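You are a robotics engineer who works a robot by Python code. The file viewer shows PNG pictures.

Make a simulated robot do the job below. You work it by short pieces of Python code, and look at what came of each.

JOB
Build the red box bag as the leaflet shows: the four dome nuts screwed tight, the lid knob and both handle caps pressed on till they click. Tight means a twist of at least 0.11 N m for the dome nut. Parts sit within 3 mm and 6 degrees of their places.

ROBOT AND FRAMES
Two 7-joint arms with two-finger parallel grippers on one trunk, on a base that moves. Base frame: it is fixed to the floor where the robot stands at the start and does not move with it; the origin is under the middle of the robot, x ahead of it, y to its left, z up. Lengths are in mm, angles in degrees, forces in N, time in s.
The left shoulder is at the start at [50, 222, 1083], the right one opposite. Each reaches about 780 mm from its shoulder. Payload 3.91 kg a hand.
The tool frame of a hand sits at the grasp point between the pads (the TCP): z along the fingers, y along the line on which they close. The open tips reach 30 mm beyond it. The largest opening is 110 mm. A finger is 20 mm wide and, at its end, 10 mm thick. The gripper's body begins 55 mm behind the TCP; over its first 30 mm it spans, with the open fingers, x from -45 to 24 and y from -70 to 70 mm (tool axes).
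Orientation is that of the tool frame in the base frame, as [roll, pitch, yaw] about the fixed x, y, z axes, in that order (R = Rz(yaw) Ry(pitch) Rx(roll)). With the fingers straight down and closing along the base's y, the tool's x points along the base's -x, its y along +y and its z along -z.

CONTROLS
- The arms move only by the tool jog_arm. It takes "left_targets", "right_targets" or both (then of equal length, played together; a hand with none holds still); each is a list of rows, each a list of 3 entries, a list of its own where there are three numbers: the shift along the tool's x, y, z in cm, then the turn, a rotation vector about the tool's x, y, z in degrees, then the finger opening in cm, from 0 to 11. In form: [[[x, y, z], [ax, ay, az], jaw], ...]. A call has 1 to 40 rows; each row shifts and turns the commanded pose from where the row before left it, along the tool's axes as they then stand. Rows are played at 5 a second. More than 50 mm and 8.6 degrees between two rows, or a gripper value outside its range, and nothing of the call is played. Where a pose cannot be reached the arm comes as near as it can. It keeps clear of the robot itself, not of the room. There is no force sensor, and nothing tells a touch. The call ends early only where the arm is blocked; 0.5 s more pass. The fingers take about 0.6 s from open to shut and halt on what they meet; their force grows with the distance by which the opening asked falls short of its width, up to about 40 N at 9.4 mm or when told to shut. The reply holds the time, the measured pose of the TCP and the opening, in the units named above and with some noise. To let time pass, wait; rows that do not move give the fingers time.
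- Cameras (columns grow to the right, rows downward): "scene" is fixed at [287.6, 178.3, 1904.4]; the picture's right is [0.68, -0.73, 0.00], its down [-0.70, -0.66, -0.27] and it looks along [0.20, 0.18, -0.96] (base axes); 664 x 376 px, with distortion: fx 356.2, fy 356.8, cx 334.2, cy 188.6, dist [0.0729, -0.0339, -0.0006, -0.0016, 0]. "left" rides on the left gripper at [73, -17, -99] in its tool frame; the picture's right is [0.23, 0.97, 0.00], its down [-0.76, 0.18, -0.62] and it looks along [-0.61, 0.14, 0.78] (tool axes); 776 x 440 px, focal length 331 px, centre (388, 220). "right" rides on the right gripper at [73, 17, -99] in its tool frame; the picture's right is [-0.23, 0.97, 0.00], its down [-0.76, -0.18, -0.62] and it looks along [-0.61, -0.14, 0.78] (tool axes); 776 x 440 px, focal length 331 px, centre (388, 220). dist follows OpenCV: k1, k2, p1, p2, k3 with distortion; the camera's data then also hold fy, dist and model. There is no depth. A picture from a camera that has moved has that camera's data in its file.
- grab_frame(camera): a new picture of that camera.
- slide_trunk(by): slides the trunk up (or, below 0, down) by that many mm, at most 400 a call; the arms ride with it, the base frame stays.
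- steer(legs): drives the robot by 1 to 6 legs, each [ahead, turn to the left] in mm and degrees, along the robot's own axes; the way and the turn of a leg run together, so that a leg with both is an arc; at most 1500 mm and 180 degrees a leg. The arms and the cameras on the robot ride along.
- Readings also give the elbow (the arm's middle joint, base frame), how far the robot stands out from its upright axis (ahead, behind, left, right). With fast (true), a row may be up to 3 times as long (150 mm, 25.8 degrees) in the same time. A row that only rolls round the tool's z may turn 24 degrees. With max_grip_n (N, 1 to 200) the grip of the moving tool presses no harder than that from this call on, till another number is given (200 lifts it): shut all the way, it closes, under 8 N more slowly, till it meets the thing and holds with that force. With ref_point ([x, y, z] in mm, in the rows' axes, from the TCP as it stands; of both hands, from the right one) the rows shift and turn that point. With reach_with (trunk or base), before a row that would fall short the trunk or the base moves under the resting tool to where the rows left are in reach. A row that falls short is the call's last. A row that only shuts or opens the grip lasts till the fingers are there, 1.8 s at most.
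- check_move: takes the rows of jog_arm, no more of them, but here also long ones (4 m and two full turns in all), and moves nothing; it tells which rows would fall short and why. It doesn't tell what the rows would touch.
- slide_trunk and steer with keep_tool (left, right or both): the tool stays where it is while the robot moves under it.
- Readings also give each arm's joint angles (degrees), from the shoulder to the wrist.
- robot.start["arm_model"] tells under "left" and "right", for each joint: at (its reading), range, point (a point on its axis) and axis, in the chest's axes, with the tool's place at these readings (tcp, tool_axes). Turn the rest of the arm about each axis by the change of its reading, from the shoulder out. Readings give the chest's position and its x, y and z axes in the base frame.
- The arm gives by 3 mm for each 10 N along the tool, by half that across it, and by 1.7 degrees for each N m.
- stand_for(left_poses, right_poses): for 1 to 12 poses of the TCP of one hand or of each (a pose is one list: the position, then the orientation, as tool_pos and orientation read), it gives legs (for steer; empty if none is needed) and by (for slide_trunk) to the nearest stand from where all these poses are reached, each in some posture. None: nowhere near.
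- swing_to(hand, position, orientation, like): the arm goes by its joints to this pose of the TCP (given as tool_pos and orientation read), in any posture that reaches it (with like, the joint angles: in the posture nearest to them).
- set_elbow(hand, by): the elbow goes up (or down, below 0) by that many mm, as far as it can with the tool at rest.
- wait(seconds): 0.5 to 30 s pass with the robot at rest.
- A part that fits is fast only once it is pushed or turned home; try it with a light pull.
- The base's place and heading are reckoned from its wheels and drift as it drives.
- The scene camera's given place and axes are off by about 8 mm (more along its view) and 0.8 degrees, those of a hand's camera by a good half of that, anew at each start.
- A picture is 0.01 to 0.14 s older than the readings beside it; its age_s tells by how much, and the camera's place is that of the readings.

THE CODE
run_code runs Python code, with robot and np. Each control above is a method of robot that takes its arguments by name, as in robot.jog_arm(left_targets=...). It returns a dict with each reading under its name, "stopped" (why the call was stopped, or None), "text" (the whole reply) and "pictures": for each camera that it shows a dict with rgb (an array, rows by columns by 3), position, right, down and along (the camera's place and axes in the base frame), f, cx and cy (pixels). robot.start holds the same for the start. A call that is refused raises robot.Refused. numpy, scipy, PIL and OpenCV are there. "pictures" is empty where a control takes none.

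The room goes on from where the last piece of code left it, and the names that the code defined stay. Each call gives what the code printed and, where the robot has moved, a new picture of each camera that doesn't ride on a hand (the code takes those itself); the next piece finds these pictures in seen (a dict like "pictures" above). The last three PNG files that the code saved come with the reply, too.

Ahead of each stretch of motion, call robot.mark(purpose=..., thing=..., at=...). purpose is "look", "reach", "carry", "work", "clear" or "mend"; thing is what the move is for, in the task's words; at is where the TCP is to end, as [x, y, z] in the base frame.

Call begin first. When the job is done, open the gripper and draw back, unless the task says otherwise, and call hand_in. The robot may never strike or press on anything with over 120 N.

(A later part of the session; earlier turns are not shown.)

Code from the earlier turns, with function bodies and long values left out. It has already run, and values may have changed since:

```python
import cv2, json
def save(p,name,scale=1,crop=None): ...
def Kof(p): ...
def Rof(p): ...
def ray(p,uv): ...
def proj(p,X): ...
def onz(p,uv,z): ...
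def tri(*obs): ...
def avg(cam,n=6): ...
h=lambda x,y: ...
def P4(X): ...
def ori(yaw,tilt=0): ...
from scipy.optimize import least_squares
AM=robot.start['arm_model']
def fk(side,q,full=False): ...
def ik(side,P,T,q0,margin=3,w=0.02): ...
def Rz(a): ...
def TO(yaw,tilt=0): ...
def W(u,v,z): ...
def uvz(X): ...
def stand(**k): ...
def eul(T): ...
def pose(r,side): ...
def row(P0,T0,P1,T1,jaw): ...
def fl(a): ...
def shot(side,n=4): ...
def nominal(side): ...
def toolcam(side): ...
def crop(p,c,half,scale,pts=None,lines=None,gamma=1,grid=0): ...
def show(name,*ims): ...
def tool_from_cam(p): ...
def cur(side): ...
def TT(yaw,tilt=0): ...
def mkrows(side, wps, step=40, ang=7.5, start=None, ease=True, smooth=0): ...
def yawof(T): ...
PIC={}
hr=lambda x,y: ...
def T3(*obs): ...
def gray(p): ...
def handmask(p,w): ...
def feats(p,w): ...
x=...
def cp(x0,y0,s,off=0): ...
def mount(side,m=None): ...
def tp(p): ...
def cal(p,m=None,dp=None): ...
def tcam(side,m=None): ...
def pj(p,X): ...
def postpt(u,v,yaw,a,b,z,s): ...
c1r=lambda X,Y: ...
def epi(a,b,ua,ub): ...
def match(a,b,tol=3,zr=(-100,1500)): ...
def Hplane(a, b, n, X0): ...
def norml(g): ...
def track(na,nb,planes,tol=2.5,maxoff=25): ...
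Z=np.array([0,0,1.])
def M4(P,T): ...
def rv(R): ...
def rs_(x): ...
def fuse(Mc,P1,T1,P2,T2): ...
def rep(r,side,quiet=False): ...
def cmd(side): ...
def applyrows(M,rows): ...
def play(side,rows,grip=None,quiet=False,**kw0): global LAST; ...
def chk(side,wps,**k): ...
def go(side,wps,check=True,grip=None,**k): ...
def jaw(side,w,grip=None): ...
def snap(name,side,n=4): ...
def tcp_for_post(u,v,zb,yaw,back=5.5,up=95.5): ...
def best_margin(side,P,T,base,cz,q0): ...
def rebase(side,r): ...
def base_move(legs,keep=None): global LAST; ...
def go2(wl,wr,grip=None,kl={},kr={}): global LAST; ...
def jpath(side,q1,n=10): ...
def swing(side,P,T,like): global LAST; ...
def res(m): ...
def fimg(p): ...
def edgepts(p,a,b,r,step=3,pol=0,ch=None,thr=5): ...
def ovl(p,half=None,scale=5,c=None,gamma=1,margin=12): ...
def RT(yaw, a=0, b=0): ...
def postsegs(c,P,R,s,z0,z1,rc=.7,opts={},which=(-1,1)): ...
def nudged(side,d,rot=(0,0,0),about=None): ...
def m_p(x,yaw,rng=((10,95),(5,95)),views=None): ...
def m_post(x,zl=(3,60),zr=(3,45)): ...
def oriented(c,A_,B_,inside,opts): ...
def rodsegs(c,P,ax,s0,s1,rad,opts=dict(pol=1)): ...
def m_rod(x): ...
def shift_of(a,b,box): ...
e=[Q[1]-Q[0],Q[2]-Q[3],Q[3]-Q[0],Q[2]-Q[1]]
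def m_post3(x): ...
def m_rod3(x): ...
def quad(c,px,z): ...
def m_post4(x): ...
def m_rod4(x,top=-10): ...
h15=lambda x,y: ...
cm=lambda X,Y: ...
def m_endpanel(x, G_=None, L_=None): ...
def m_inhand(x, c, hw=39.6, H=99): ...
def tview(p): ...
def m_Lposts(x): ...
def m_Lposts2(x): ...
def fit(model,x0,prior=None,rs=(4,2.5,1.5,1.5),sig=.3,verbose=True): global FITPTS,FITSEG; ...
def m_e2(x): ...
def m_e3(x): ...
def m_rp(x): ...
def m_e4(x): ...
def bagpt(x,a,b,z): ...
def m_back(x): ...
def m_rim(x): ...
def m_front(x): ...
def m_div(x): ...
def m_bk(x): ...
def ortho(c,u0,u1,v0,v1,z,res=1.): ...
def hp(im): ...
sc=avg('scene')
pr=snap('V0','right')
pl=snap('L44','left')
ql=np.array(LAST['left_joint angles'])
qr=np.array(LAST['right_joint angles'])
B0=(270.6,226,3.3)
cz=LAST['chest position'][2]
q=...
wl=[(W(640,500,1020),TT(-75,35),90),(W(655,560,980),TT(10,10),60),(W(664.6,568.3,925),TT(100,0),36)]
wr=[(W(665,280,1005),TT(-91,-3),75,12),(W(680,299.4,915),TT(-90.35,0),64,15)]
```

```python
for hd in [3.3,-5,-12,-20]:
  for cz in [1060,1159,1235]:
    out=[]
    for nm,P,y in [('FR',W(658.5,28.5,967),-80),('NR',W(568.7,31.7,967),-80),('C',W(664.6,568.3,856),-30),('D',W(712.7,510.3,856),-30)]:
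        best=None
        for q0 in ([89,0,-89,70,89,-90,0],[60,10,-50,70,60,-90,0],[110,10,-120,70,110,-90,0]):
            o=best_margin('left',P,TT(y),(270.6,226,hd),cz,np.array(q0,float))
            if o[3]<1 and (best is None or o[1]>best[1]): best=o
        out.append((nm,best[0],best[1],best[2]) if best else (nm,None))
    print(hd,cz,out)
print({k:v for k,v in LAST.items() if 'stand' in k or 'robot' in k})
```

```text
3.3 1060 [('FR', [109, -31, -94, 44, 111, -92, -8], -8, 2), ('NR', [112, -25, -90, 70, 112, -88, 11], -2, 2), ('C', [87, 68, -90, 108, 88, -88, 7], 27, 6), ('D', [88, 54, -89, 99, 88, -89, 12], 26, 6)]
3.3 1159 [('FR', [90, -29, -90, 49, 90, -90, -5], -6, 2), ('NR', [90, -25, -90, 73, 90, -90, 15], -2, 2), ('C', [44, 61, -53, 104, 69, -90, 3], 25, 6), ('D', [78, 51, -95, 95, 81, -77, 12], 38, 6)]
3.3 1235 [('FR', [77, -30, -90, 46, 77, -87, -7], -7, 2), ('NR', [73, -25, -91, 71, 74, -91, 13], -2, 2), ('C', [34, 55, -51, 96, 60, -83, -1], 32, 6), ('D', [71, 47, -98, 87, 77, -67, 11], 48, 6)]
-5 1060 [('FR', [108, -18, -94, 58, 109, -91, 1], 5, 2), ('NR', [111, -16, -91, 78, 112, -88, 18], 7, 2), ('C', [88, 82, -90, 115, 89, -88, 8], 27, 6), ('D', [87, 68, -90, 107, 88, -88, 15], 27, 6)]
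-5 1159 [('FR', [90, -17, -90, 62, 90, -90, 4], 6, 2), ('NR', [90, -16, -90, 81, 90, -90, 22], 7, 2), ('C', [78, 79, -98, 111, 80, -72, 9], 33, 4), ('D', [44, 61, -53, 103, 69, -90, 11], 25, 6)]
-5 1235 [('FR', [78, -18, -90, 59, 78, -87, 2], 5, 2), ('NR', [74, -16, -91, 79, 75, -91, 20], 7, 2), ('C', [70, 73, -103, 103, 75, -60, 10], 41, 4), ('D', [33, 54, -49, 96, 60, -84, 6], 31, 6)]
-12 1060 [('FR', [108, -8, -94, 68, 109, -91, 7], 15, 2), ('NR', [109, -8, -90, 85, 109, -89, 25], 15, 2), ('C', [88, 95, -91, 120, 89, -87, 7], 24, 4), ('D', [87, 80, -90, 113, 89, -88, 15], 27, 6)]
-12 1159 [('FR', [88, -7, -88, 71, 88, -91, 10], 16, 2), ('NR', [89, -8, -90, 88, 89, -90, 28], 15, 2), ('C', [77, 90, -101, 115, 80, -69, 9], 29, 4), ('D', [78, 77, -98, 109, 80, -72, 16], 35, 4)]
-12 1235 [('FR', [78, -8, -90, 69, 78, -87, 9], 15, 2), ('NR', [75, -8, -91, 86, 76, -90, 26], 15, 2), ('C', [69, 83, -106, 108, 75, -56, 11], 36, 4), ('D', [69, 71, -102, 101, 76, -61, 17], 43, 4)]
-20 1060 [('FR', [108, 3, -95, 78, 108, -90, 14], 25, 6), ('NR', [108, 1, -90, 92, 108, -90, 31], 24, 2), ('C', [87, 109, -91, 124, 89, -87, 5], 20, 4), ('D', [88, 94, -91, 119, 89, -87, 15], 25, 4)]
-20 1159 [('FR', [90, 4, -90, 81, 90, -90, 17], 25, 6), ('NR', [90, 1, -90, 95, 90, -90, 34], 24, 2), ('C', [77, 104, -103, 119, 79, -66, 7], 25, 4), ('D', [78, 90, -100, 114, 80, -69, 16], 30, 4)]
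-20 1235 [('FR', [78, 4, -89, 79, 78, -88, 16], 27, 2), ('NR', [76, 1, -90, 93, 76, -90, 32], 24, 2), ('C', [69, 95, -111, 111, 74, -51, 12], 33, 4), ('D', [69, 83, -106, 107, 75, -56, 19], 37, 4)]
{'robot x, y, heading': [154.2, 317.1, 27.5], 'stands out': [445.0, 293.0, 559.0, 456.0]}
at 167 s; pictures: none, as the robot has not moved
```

```python
c=cal(PIC['V0'])
for z in [0,100,200]:
    print(z,[uvz(onz(c,np.array(p)/1.5,z)).round().tolist() for p in [(385,280),(358,222),(275,57),(205,240),(190,400)]])
im=ortho(c,150,700,-400,500,0,1.5);im2=ortho(cal(PIC['P3']),150,700,-400,500,0,1.5)
show('a.png',im,im2)
show('b.png',crop(sc,(345,265),(70,50),8,gamma=.7))
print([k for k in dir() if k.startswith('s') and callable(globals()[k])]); 
for px in [(355,257),(370,262),(356,265)]:
    print([uvz(onz(sc,np.array(px),z)).round().tolist() for z in [0,50,400,780]])
```

```text
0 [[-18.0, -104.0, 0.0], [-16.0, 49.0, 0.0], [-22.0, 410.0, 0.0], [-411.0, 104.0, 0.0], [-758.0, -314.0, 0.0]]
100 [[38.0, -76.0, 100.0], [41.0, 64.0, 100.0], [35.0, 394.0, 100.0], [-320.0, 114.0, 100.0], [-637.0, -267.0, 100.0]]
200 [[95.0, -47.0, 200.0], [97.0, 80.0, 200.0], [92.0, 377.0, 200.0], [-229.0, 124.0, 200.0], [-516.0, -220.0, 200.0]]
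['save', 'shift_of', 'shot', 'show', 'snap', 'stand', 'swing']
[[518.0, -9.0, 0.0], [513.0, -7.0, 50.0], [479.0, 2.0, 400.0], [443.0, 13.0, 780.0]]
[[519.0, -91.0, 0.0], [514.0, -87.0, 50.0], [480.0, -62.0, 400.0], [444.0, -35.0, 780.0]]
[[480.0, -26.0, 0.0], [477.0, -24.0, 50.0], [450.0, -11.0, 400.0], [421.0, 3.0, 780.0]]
at 167 s; pictures: a.png, b.png
```

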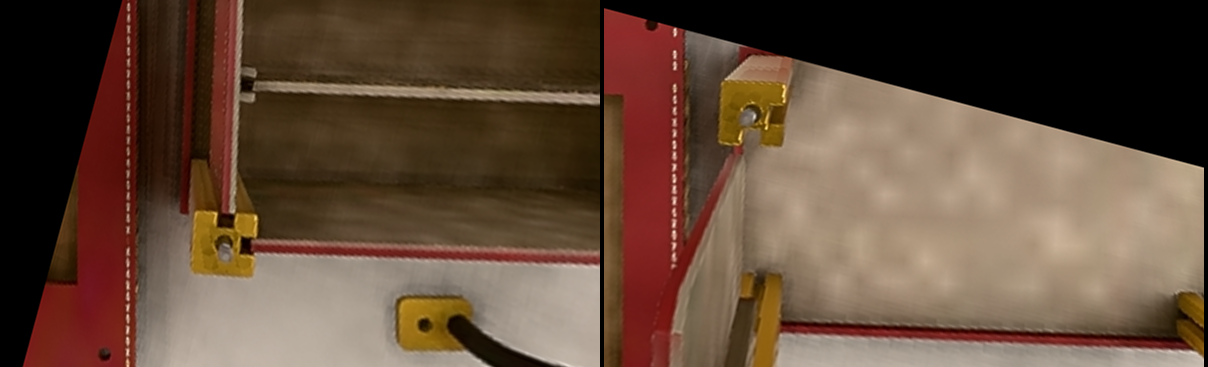

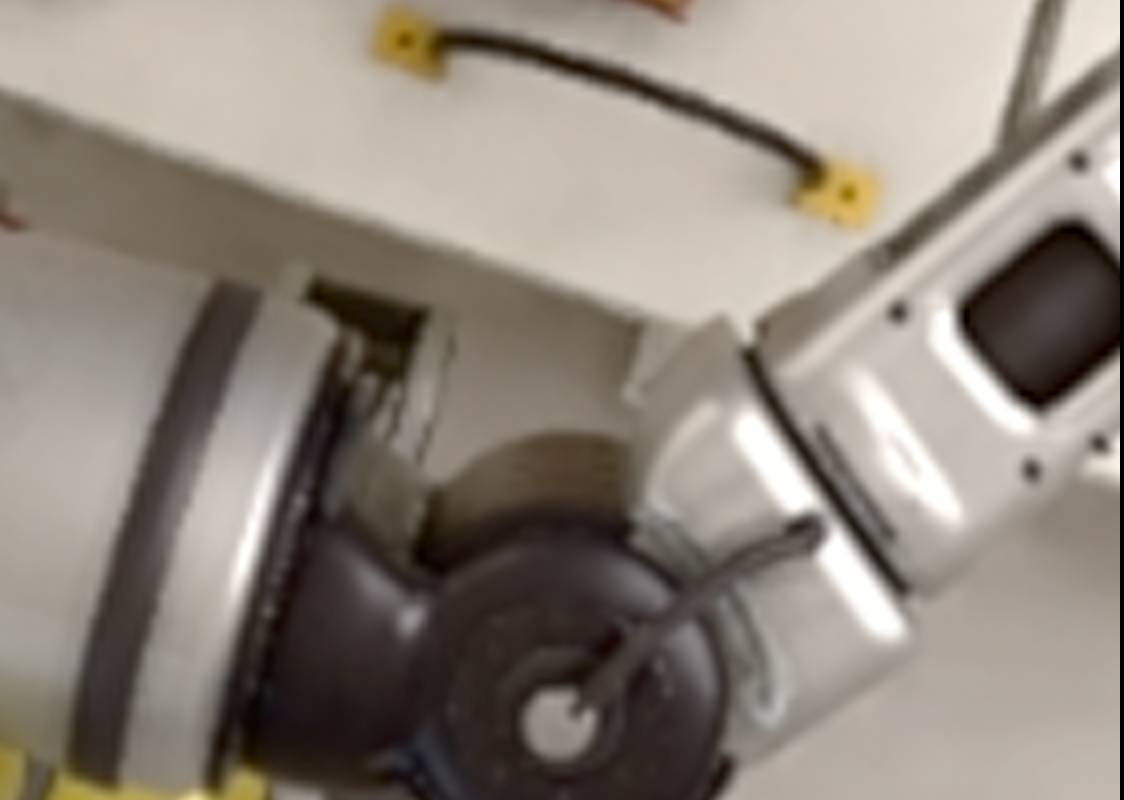

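```python
robot.mark(purpose='reach',thing='top frame (right hand), first dome nut (left hand)',at=fl(W(680,299.4,859)))
wl=[(W(640,500,1020),TT(-75,35),90),(W(655,560,980),TT(0,10),60),(W(664.6,568.3,915),TT(70,0),36)]
wr=[(W(665,280,1005),TT(-91,-3),75,12),(W(680,299.4,905),TT(-90.35,0),64,15)]
r=go2(wl,wr,kl=dict(smooth=1),kr=dict(smooth=1))
pr=snap('V1','right'); pl=snap('L45','left')
save(pr,'r.png',2); save(pl,'l.png',2)
```

```text
left cmd [664.6, 568.3, 915.0] yaw 70.0 | cam-cmd [1.0, -0.0, 0.0] rd-cmd [0.7, -0.3, -0.2] rot [-0.14, -0.11, -0.15] w 36.3 q [75, 66, -83, 106, 82, -85, 106] elb [423.0, 721.0, 1134.0] cz 1165.0 t 172.2 
right cmd [680.0, 299.4, 905.0] yaw -90.3 | cam-cmd [0.2, -0.9, 0.1] rd-cmd [-2.5, 0.0, 0.2] rot [0.06, -0.11, -0.06] w 64.7 q [91, 4, -105, 85, -87, 75, -6] elb [626.0, 22.0, 1168.0] cz 1165.0 t 172.2
at 172 s; pictures: scene, r.png, l.png
```

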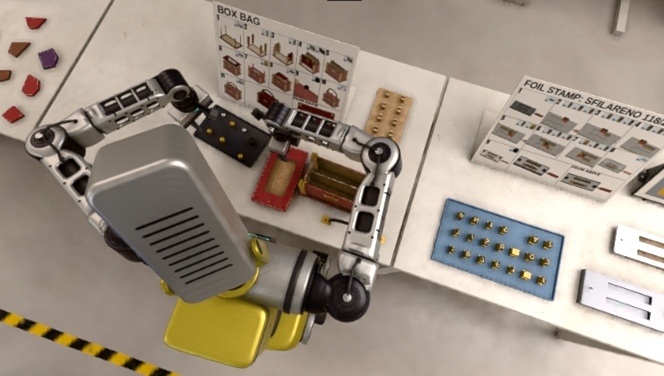

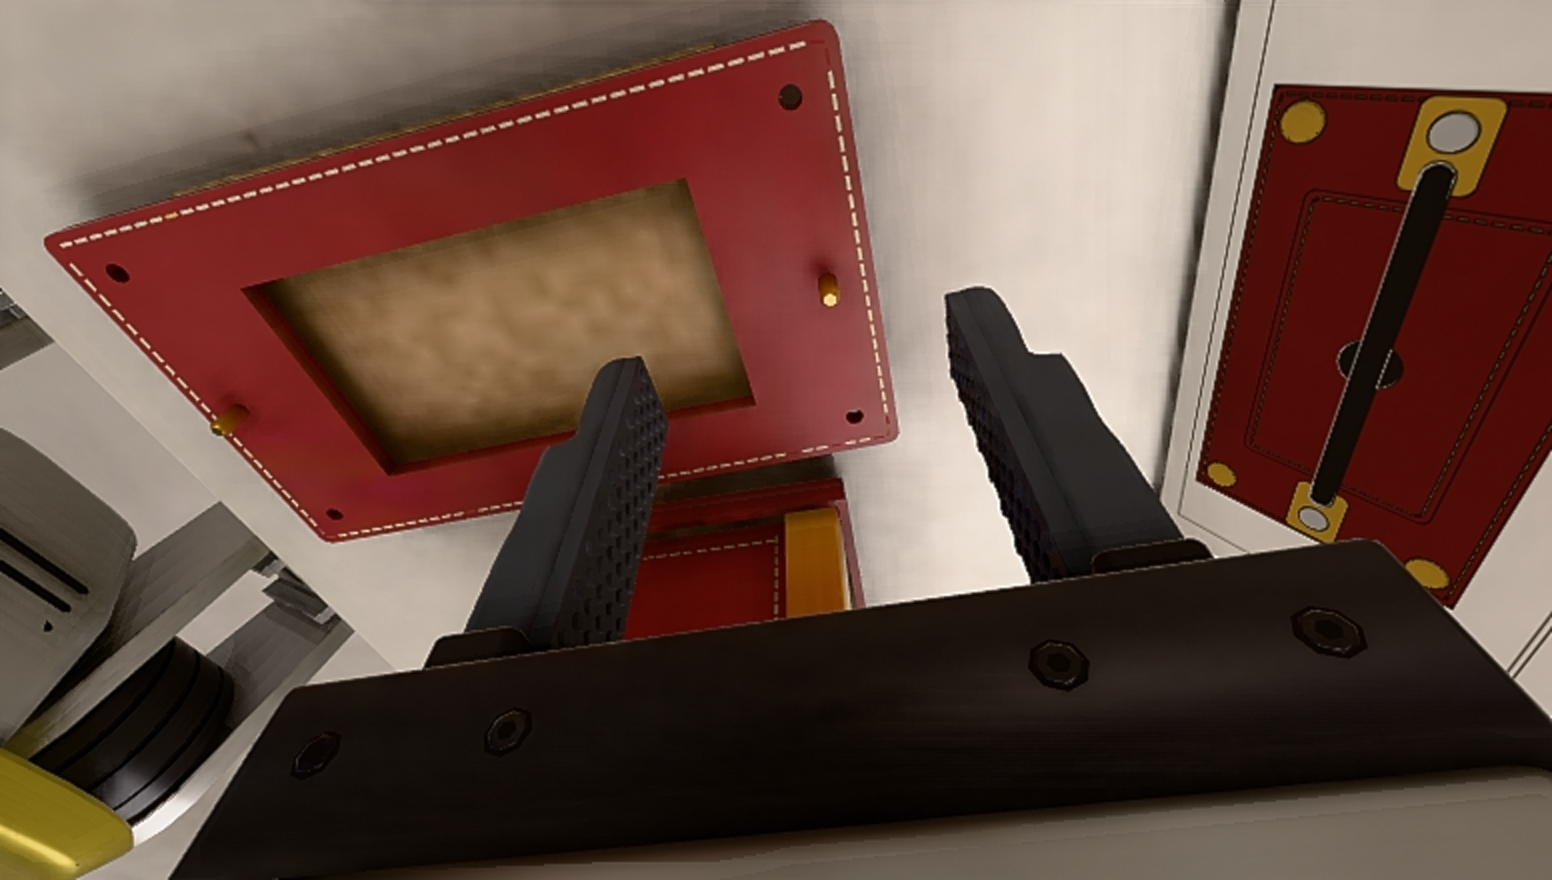

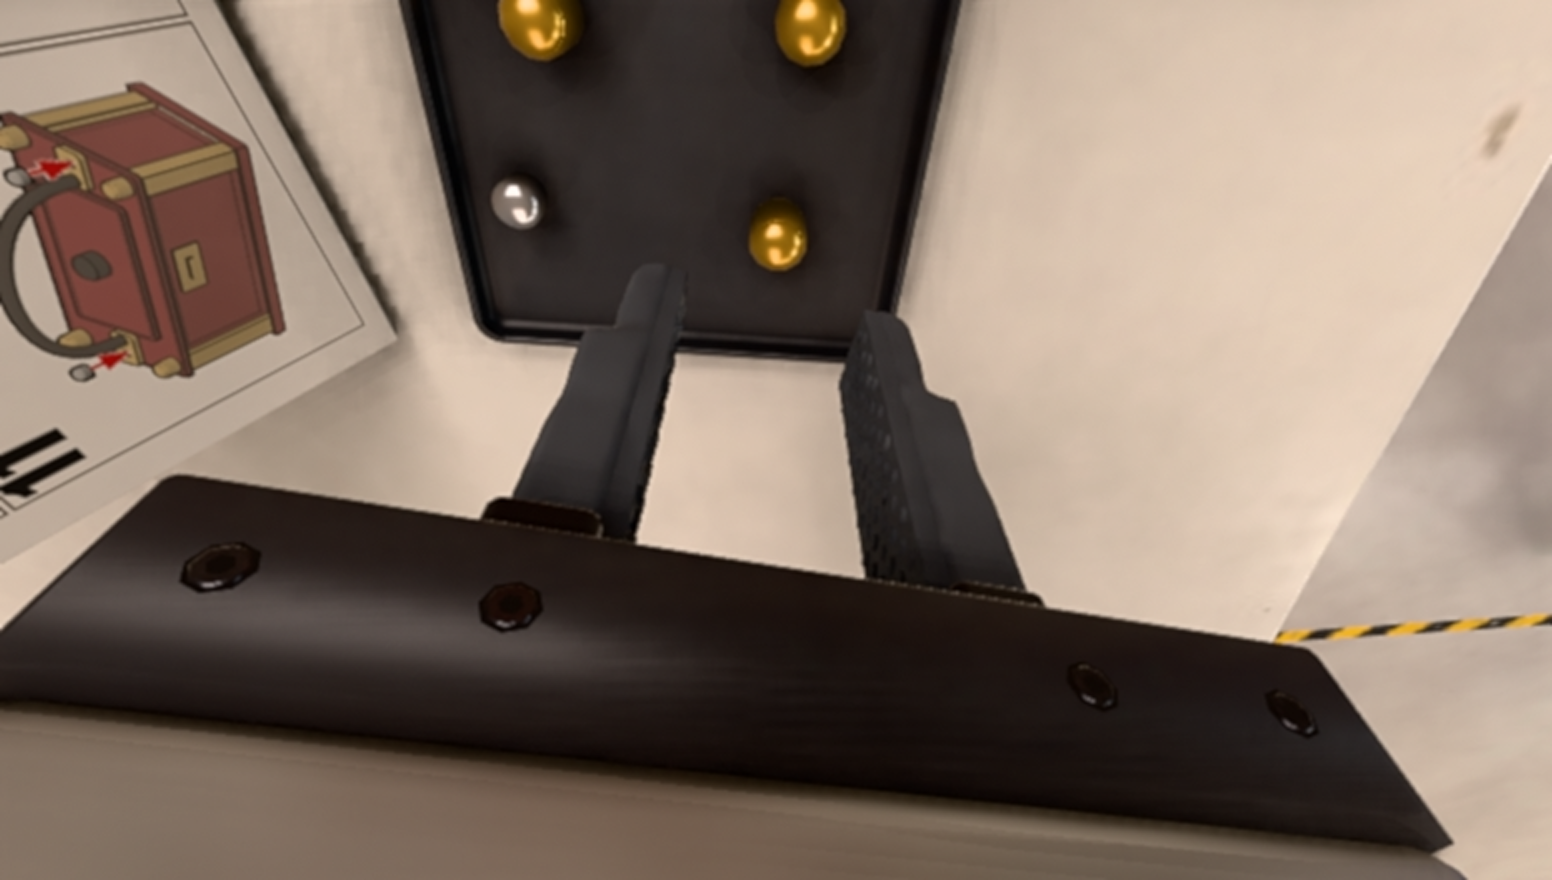

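```python
c=cal(PIC['V1'])
def blob(p,c0,r,dark=True,ch=None,frac=.5):
    im=p['rgb'].astype(float); im=im.sum(2) if ch is None else im@np.array(ch,float)
    s=8;n=int(2*r*s)+1
    M=np.array([[1/s,0,c0[0]-r],[0,1/s,c0[1]-r]]);w=cv2.warpAffine(im,M,(n,n),flags=cv2.INTER_CUBIC|cv2.WARP_INVERSE_MAP)
    if dark: w=-w
    bg=np.median(np.r_[w[0],w[-1],w[:,0],w[:,-1]]);pk=np.percentile(w[n//2-8:n//2+9,n//2-8:n//2+9],70)
    m=(w>bg+frac*(pk-bg)).astype(np.uint8);_,lab=cv2.connectedComponents(m);m=(lab==lab[n//2,n//2]).astype(np.uint8)
    ct=max(cv2.findContours(m,cv2.RETR_EXTERNAL,cv2.CHAIN_APPROX_NONE)[0],key=len)
    (x,y),(a,b),an=cv2.fitEllipse(ct);return np.array([c0[0]-r+x/s,c0[1]-r+y/s]),(a/s,b/s,an),ct[:,0]/s+np.array(c0)-r
hp=[(790,97),(854,416),(117,273),(334,513)]
H=[];ims=[]
for q in hp:
    b,e,ct=blob(c,h(q),9,ch=[1,-.5,-.5]);H.append(b);Q=uvz(onz(c,ct,838));print(uvz(onz(c,b,838)).round(2),np.round(e,1),np.ptp(Q,axis=0).round(1));ims.append(crop(c,b,14,10,pts=[b]))
H=np.array(H)
def fpose(c,H,L,x0):
    f=lambda x:(pj(c,np.array([W(*x[:3])+RT(x[3],x[4],x[5])@np.array(l) for l in L]))-H).ravel()
    s=least_squares(f,x0);return s.x,s.fun
x,e=fpose(c,H,[(90,45,0),(90,-45,0),(-90,45,0),(-90,-45,0)],[598,300,838,0,0,0]);print(x.round(2),e.round(2))
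print(uvz(onz(c,h([(688,179),(755,405),(385,473),(243,288)]),x[2])).round(1))
show('a.png',*ims)
for other in ['P3','A']:
    o=track('V1',other,[(Z,W(600,300,826),14),(Z,W(600,300,833),14)],maxoff=12)
    X=np.array([uvz(a[2]) for a in o]).reshape(-1,3)
    m=(X[:,0]>542)&(X[:,0]<655)&(X[:,1]>262)&(X[:,1]<330);print(other,X[m].round(1).tolist()); m2=(X[:,0]>490)&(X[:,0]<705)&(X[:,1]>240)&(X[:,1]<360)&~m;print(np.round(np.percentile(X[m2,2],[25,50,75]),1) if m2.any() else None)
show('b.png',crop(c,(250,160),(170,110),4,gamma=.7))
```

```text
Traceback (most recent call last):
  File "code112", line 14, in <module>
    b,e,ct=blob(c,h(q),9,ch=[1,-.5,-.5]);H.append(b);Q=uvz(onz(c,ct,838));print(uvz(onz(c,b,838)).round(2),np.round(e,1),np.ptp(Q,axis=0).round(1));ims.append(crop(c,b,14,10,pts=[b]))
                  ~^^^
TypeError: <lambda>() missing 1 required positional argument: 'y'
at 172 s; pictures: none, as the robot has not moved
```

```python
hh=lambda q:(np.array(q,float)+.5)/2-.5
H=[];ims=[]
for q in hp:
    b,e,ct=blob(c,hh(q),9,ch=[1,-.5,-.5]);H.append(b);Q=uvz(onz(c,ct,838));print(uvz(onz(c,b,838)).round(2),np.round(e,1),np.ptp(Q,axis=0).round(1));ims.append(crop(c,b,14,10,pts=[b]))
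H=np.array(H)
def fpose(c,H,L,x0):
    f=lambda x:(pj(c,np.array([W(*x[:3])+RT(x[3],x[4],x[5])@np.array(l) for l in L]))-H).ravel()
    s=least_squares(f,x0);return s.x,s.fun
x,e=fpose(c,H,[(90,45,0),(90,-45,0),(-90,45,0),(-90,-45,0)],[598,300,838,0,0,0]);print(x.round(2),e.round(2))
print(uvz(onz(c,hh([(688,179),(755,405),(385,473),(243,288)]),x[2])).round(1))
show('a.png',*ims)
for other in ['P3','A']:
    o=track('V1',other,[(Z,W(600,300,826),14),(Z,W(600,300,833),14)],maxoff=12)
    X=np.array([uvz(a[2]) for a in o]).reshape(-1,3)
    m=(X[:,0]>542)&(X[:,0]<655)&(X[:,1]>262)&(X[:,1]<330);print(other,X[m].round(1).tolist()); m2=(X[:,0]>490)&(X[:,0]<705)&(X[:,1]>240)&(X[:,1]<360)&~m;print(np.round(np.percentile(X[m2,2],[25,50,75]),1) if m2.any() else None)
show('b.png',crop(c,(250,160),(170,110),4,gamma=.7))
```

```text
[688.62 345.18 838.  ] [11.2 12.1 10.8] [5.1 4.9 0. ]
[688.38 255.3  838.  ] [ 6.3  7.5 76.3] [4.6 4.8 0. ]
[507.7  345.16 838.  ] [  6.5  11.7 122.3] [4.8 4.6 0. ]
[507.47 254.91 838.  ] [  4.2   6.9 111.7] [4.4 4.4 0. ]
[598.49 300.22 838.19  -0.1   -0.06   0.37] [-0.08  0.09  0.07 -0.05 -0.06 -0.17  0.14  0.14]
[[661.  333.5 838.2]
 [660.  266.1 838.2]
 [535.7 267.6 838.2]
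 [537.1 334.  838.2]]
P3 []
[835.8 836.8 836.8]
A []
[833.9 837.3 838.2]
at 172 s; pictures: a.png, b.png
```

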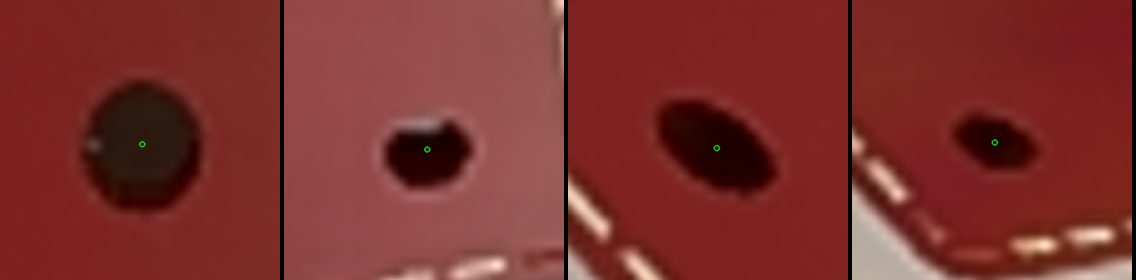

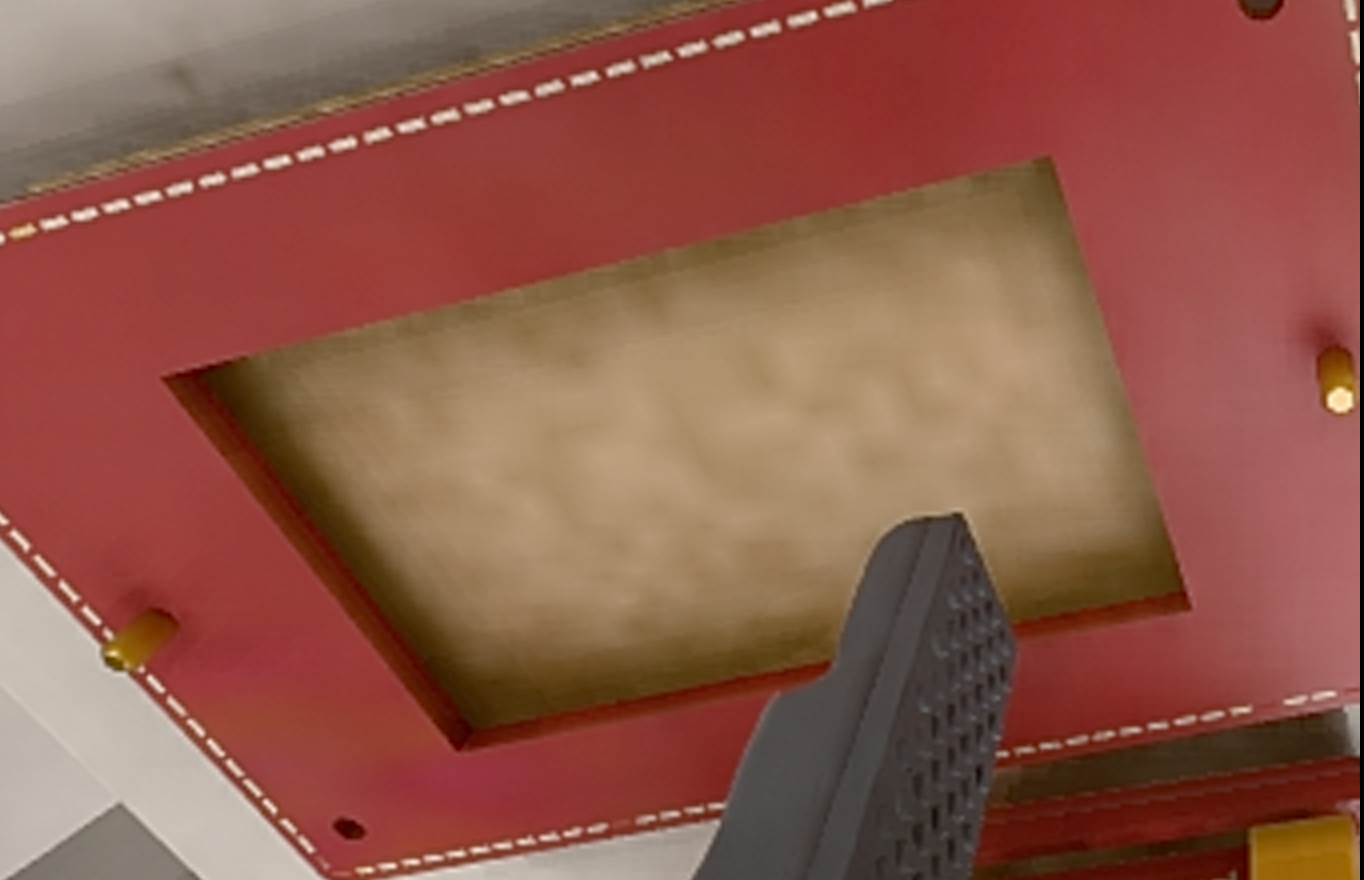

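```python
from scipy.ndimage import gaussian_filter as gf
def hp_(im): 
    g=im.astype(float).sum(2); return gf(g,1.5)-gf(g,6)
for other in ['P3','A']:
    c2=cal(PIC[other]);res=[]
    # register on the frame's stitches first
    def best(z,box,rng=6):
        a=hp_(ortho(c,*box,z,.5));b=hp_(ortho(c2,box[0]-rng,box[1]+rng,box[2]-rng,box[3]+rng,z,.5))
        m=cv2.matchTemplate(b.astype(np.float32),a.astype(np.float32),cv2.TM_CCOEFF_NORMED);i=np.unravel_index(m.argmax(),m.shape);return round(m.max(),2),(rng-i[0]*.5,rng-i[1]*.5)
    print(other,'frame',best(838.2,(650,704,325,360)),[(z,best(z,(560,630,282,318))) for z in [820,824,828,832]])
for px in [(163,377),(200,372),(460,750),(470,728)]:
    q=np.array(px)/4+np.array([80,50]);print(px,[uvz(onz(c,q,z)).round(1).tolist() for z in [838.2,834.2,832,830]])
cl=cal(PIC['L45'])
for px in [(778,234),(810,26),(540,20),(517,203)]:
    print(uvz(onz(cl,hh(px),830)).round(1))
show('a.png',crop(cl,hh((778,234)),30,14,gamma=.7,grid=10),crop(cl,hh((517,203)),30,14,gamma=.7,grid=10))
```

```text
P3 frame (np.float32(0.85), (np.float64(0.0), np.float64(-1.0))) [(820, (np.float32(0.83), (np.float64(1.5), np.float64(3.0)))), (824, (np.float32(0.63), (np.float64(0.5), np.float64(-0.5)))), (828, (np.float32(0.56), (np.float64(-0.5), np.float64(-4.0)))), (832, (np.float32(0.63), (np.float64(-1.5), np.float64(-6.0))))]
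A frame (np.float32(0.85), (np.float64(-0.5), np.float64(0.0))) [(820, (np.float32(0.16), (np.float64(0.0), np.float64(3.5)))), (824, (np.float32(0.13), (np.float64(-2.0), np.float64(0.0)))), (828, (np.float32(0.13), (np.float64(-4.5), np.float64(-6.0)))), (832, (np.float32(0.14), (np.float64(-6.0), np.float64(-6.0))))]
(163, 377) [[536.6, 333.8, 838.2], [532.8, 332.8, 834.2], [530.7, 332.2, 832.0], [528.7, 331.7, 830.0]]
(200, 372) [[541.9, 333.3, 838.2], [538.2, 332.2, 834.2], [536.2, 331.7, 832.0], [534.3, 331.2, 830.0]]
(460, 750) [[536.9, 266.2, 838.2], [533.0, 263.5, 834.2], [530.9, 262.1, 832.0], [529.0, 260.7, 830.0]]
(470, 728) [[541.2, 270.0, 838.2], [537.4, 267.4, 834.2], [535.4, 266.0, 832.0], [533.5, 264.7, 830.0]]
[662.6 568.1 830. ]
[649.2 519.6 830. ]
[711.4 510.8 830. ]
[732.2 550.9 830. ]
at 172 s; pictures: a.png
```

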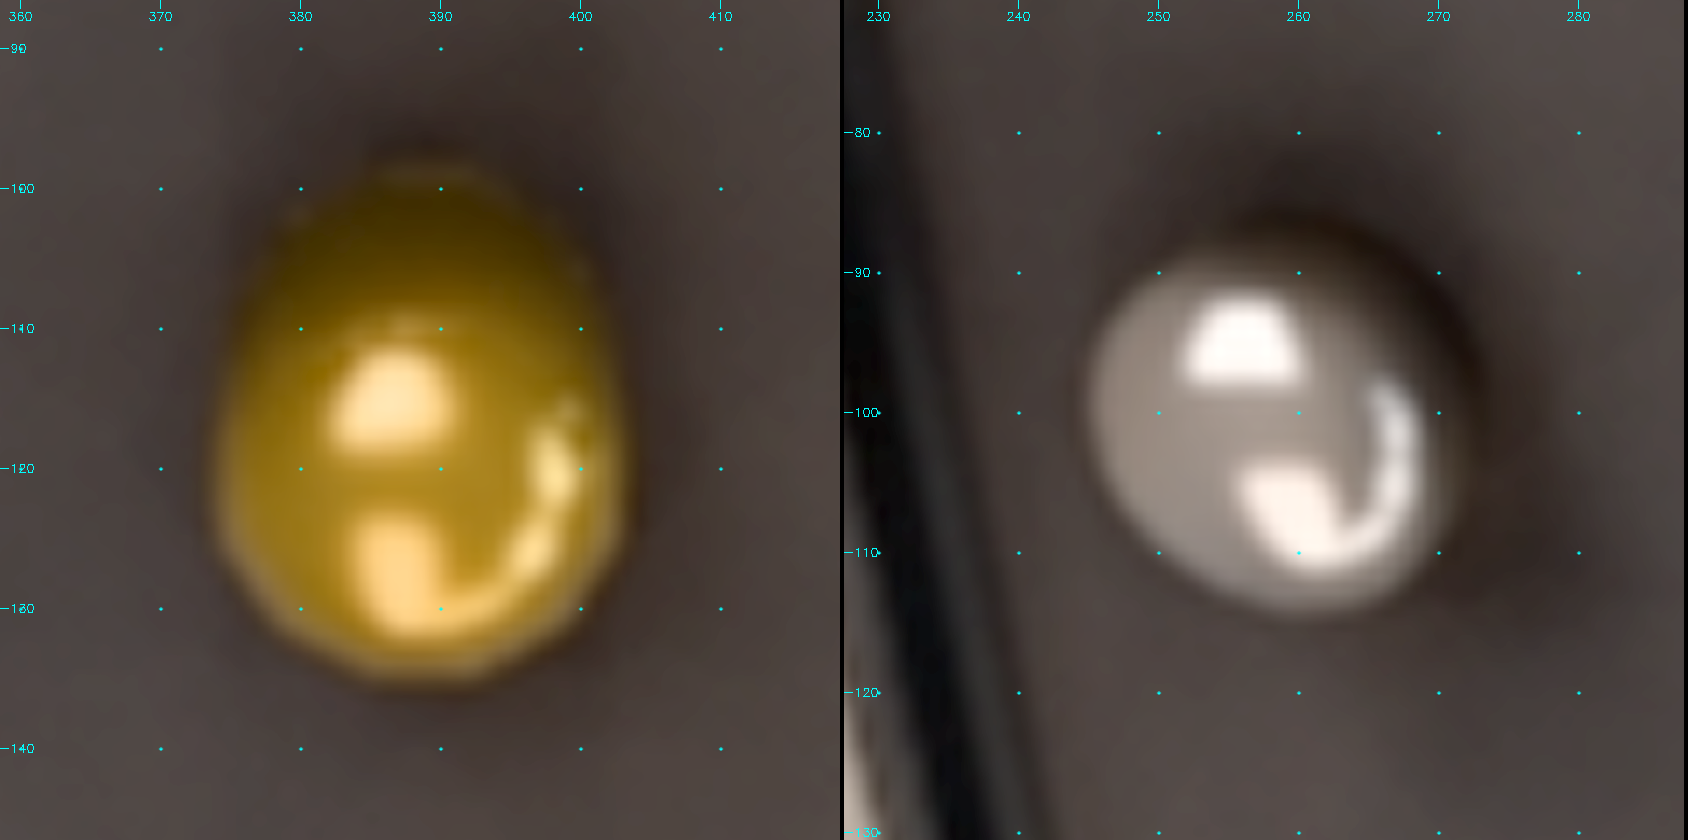

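```python
robot.mark(purpose='reach',thing='top frame',at=fl(W(680.3,300.1,859.5)))
r=go2([(W(663.2,568.2,878),TT(70),32,12)],[(W(680.3,300.1,875),TT(-90.1),56,20),(W(680.3,300.1,859.5),TT(-90.1),54,10)])
pr=snap('V2','right'); pl=snap('L46','left')
c=cal(pr)
H=np.array([blob(c,pj(c,W(598.5,300.2,838.2)+RT(-.1)@np.array(l)),9,ch=[1,-.5,-.5])[0] for l in [(90,45,0),(-90,45,0),(-90,-45,0)]])
print(uvz(onz(c,H,838.2)).round(1))
save(pr,'r.png',2); save(pl,'l.png',2)
```

```text
left cmd [663.2, 568.2, 878.0] yaw 70.0 | cam-cmd [0.7, -1.6, 0.4] rd-cmd [0.5, -1.1, 0.2] rot [-0.15, -0.05, -0.19] w 33.2 q [71, 66, -84, 105, 80, -81, 106] elb [425.0, 720.0, 1117.0] cz 1159.9 t 173.5 
right cmd [680.3, 300.1, 859.5] yaw -90.1 | cam-cmd [1.1, -0.4, 0.1] rd-cmd [0.6, -1.1, -0.5] rot [-0.02, -0.24, -0.0] w 53.9 q [87, 2, -108, 82, -90, 72, -7] elb [629.0, 32.0, 1137.0] cz 1159.9 t 173.5 
[[688.7 345.4 838.2]
 [508.6 345.4 838.2]
 [508.8 255.8 838.2]]
at 174 s; pictures: scene, r.png, l.png
```

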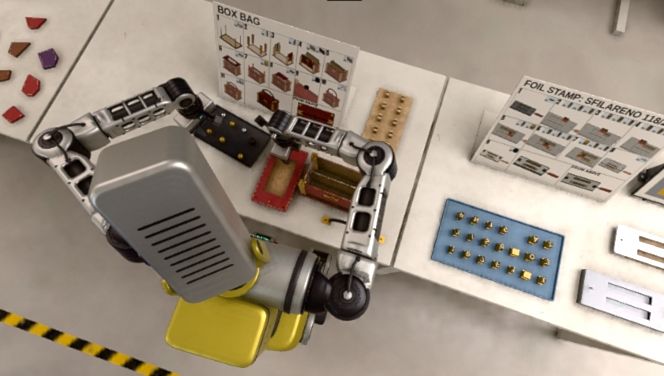

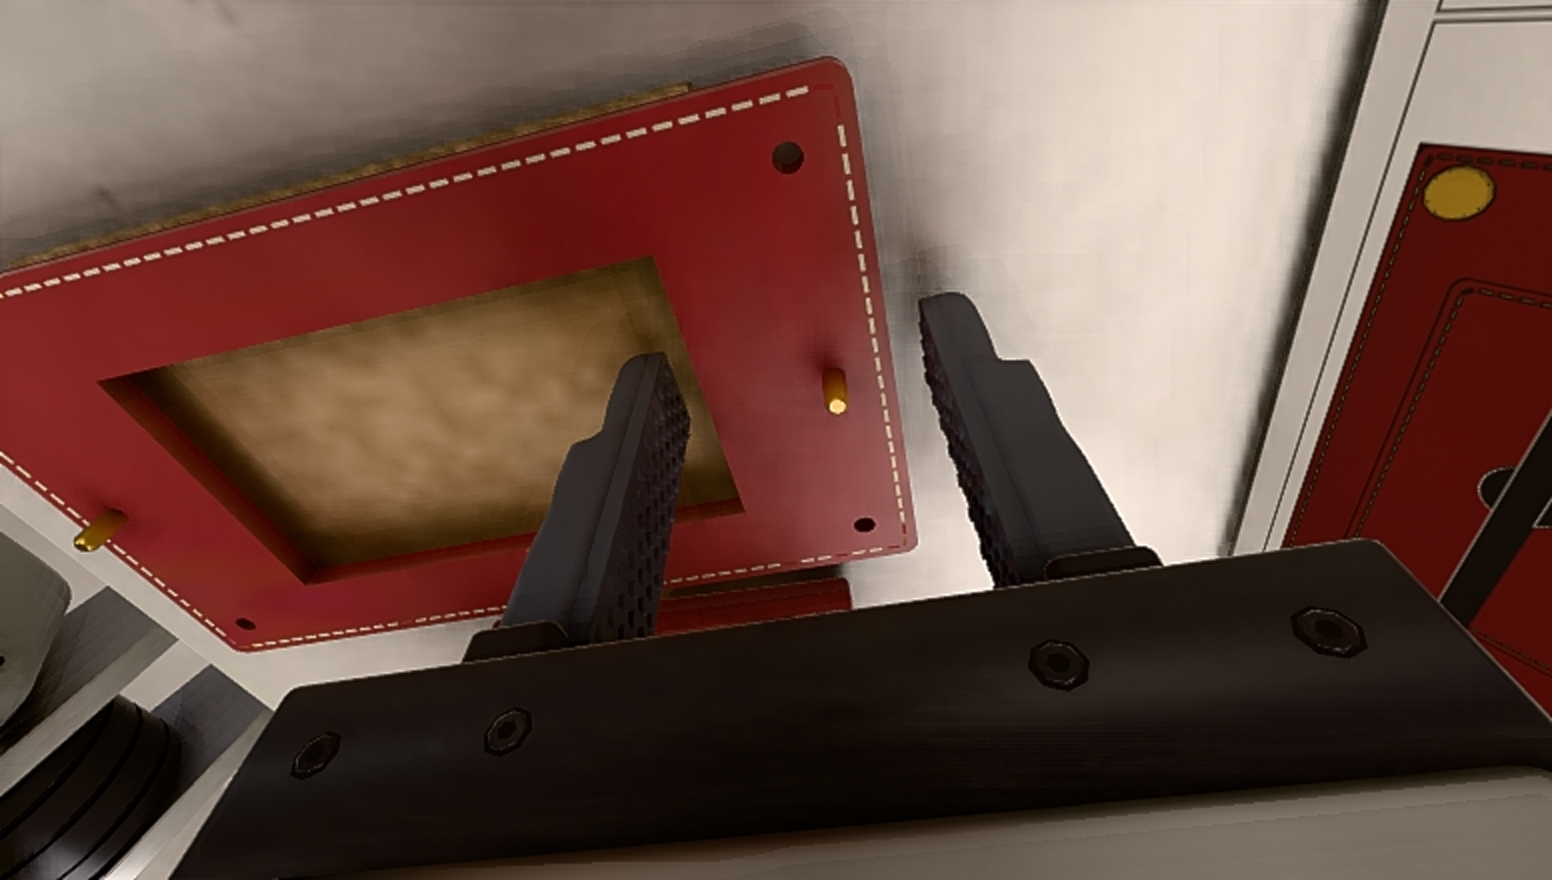

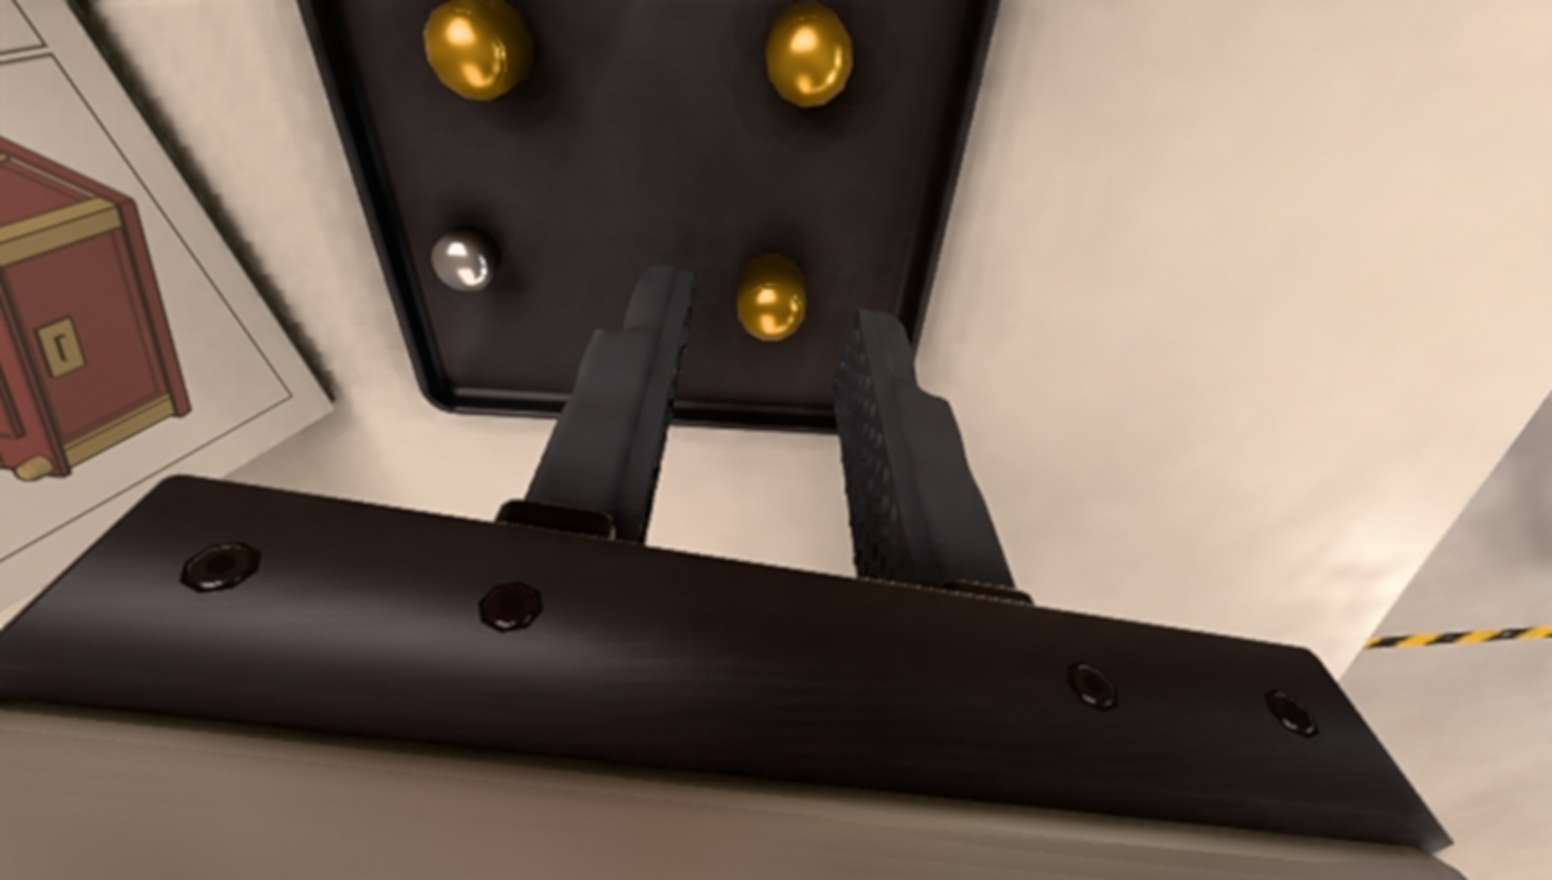

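```python
r=jaw('right',0,grip=25)
w=r['right_gripper_width']
assert 35<w<43,w
snap('V3','right')
robot.mark(purpose='carry',thing='top frame',at=fl(W(620.9,201.2,957)))
r=go('right',[(W(680.3,301,875),None,None,12),(W(680.3,303,965),None,None,30),(W(676,295,1000),TT(-82),None,30),(W(626,210,1003),TT(-8),None,30),(W(620.9,201.2,990),TT(-2.4),None,15)],smooth=1)
pr=snap('V4','right')
save(pr,'r.png',2); save(PIC['V3'],'a.png',1)
```

```text
right cmd [680.3, 300.1, 859.5] yaw -90.1 | cam-cmd [1.1, -0.3, -0.0] rd-cmd [0.5, -1.1, -0.5] rot [-0.01, -0.26, 0.0] w 36.3 q [87, 2, -108, 82, -90, 72, -7] elb [629.0, 32.0, 1137.0] cz 1159.9 t 174.8 
right cmd [620.9, 201.2, 990.0] yaw -2.4 | cam-cmd [1.3, -1.6, 0.2] rd-cmd [0.9, -1.2, 0.6] rot [0.04, -0.07, -0.24] w 29.6 q [98, 26, -94, 115, -84, 86, -86] elb [611.0, -87.0, 1195.0] cz 1159.5 t 178.8
at 179 s; pictures: scene, r.png, a.png
```

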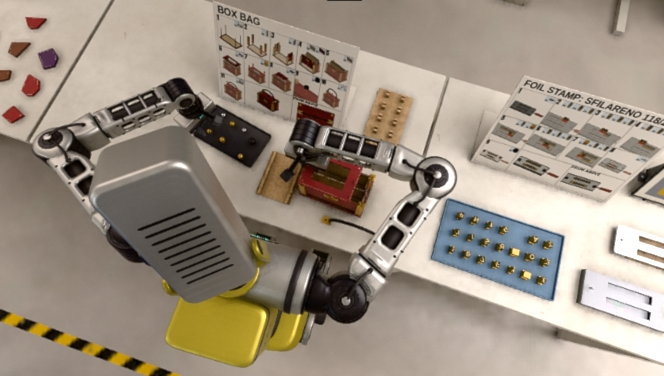

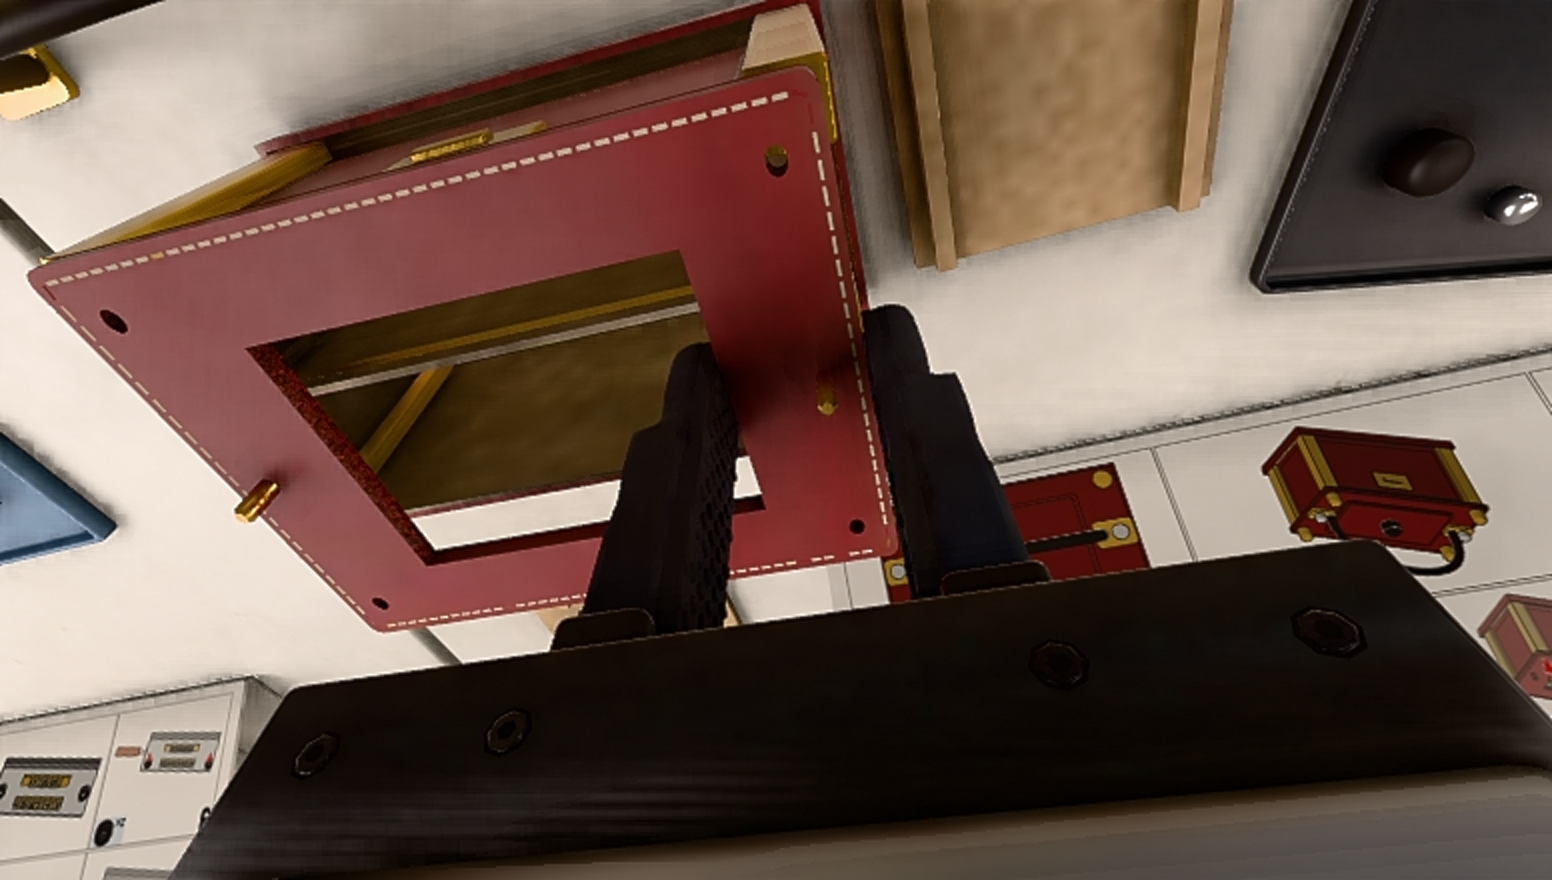

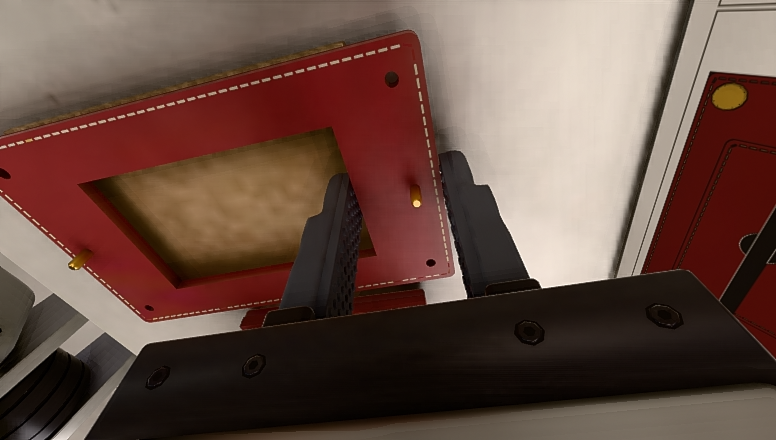

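```python
LH=[(-45,90,0),(45,90,0),(-45,-90,0),(45,-90,0)]  # NL FL NR FR in bag axes
def holes(c,x0=None,px=None,r=9):
    if px is None: px=[pj(c,W(*x0[:3])+RT(*x0[3:])@np.array(l)) for l in LH]
    return np.array([blob(c,q,r,ch=[1,-.2,-.2])[0] for q in px])
c=cal(PIC['V4'])
H=holes(c,px=hh([(776,160),(856,526),(114,321),(380,603)]))
x,e=fpose(c,H,LH,[617,119,950,-2.4,10,0]);print(x.round(2),e.round(2))
for l in LH+[(0,-102,-5),(0,102,-5),(0,62,0),(0,62,-5),(0,102,0)]: print(l,uvz(W(*x[:3])+RT(*x[3:])@np.array(l)).round(1))
show('a.png',*[crop(c,b,14,10,pts=[b]) for b in H])
p2=snap('V4b','right');H2=holes(cal(p2),px=H);print((H2-H).round(2), robot.grab_frame(camera='right').get('right_gripper_width'))
sc=avg('scene');show('b.png',crop(sc,(325,185),(65,45),9))
```

```text
[625.49 119.28 951.7    1.64   9.22  -3.18] [ -2.68  -0.08  10.07  -0.14   6.37  10.93 -16.56 -13.67]
(-45, 90, 0) [577.6 207.  963.3]
(45, 90, 0) [667.4 209.2 968.7]
(-45, -90, 0) [583.6  29.4 934.7]
(45, -90, 0) [673.4  31.5 940.1]
(0, -102, -5) [629.1  19.4 930.6]
(0, 102, -5) [622.4 220.7 962.9]
(0, 62, 0) [623.5 180.5 961.5]
(0, 62, -5) [623.7 181.3 956.6]
(0, 102, 0) [622.1 219.9 967.9]
[[ 0.01 -0.01]
 [-0.02 -0.02]
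 [ 0.   -0.03]
 [ 0.01 -0.01]] None
at 179 s; pictures: a.png, b.png
```

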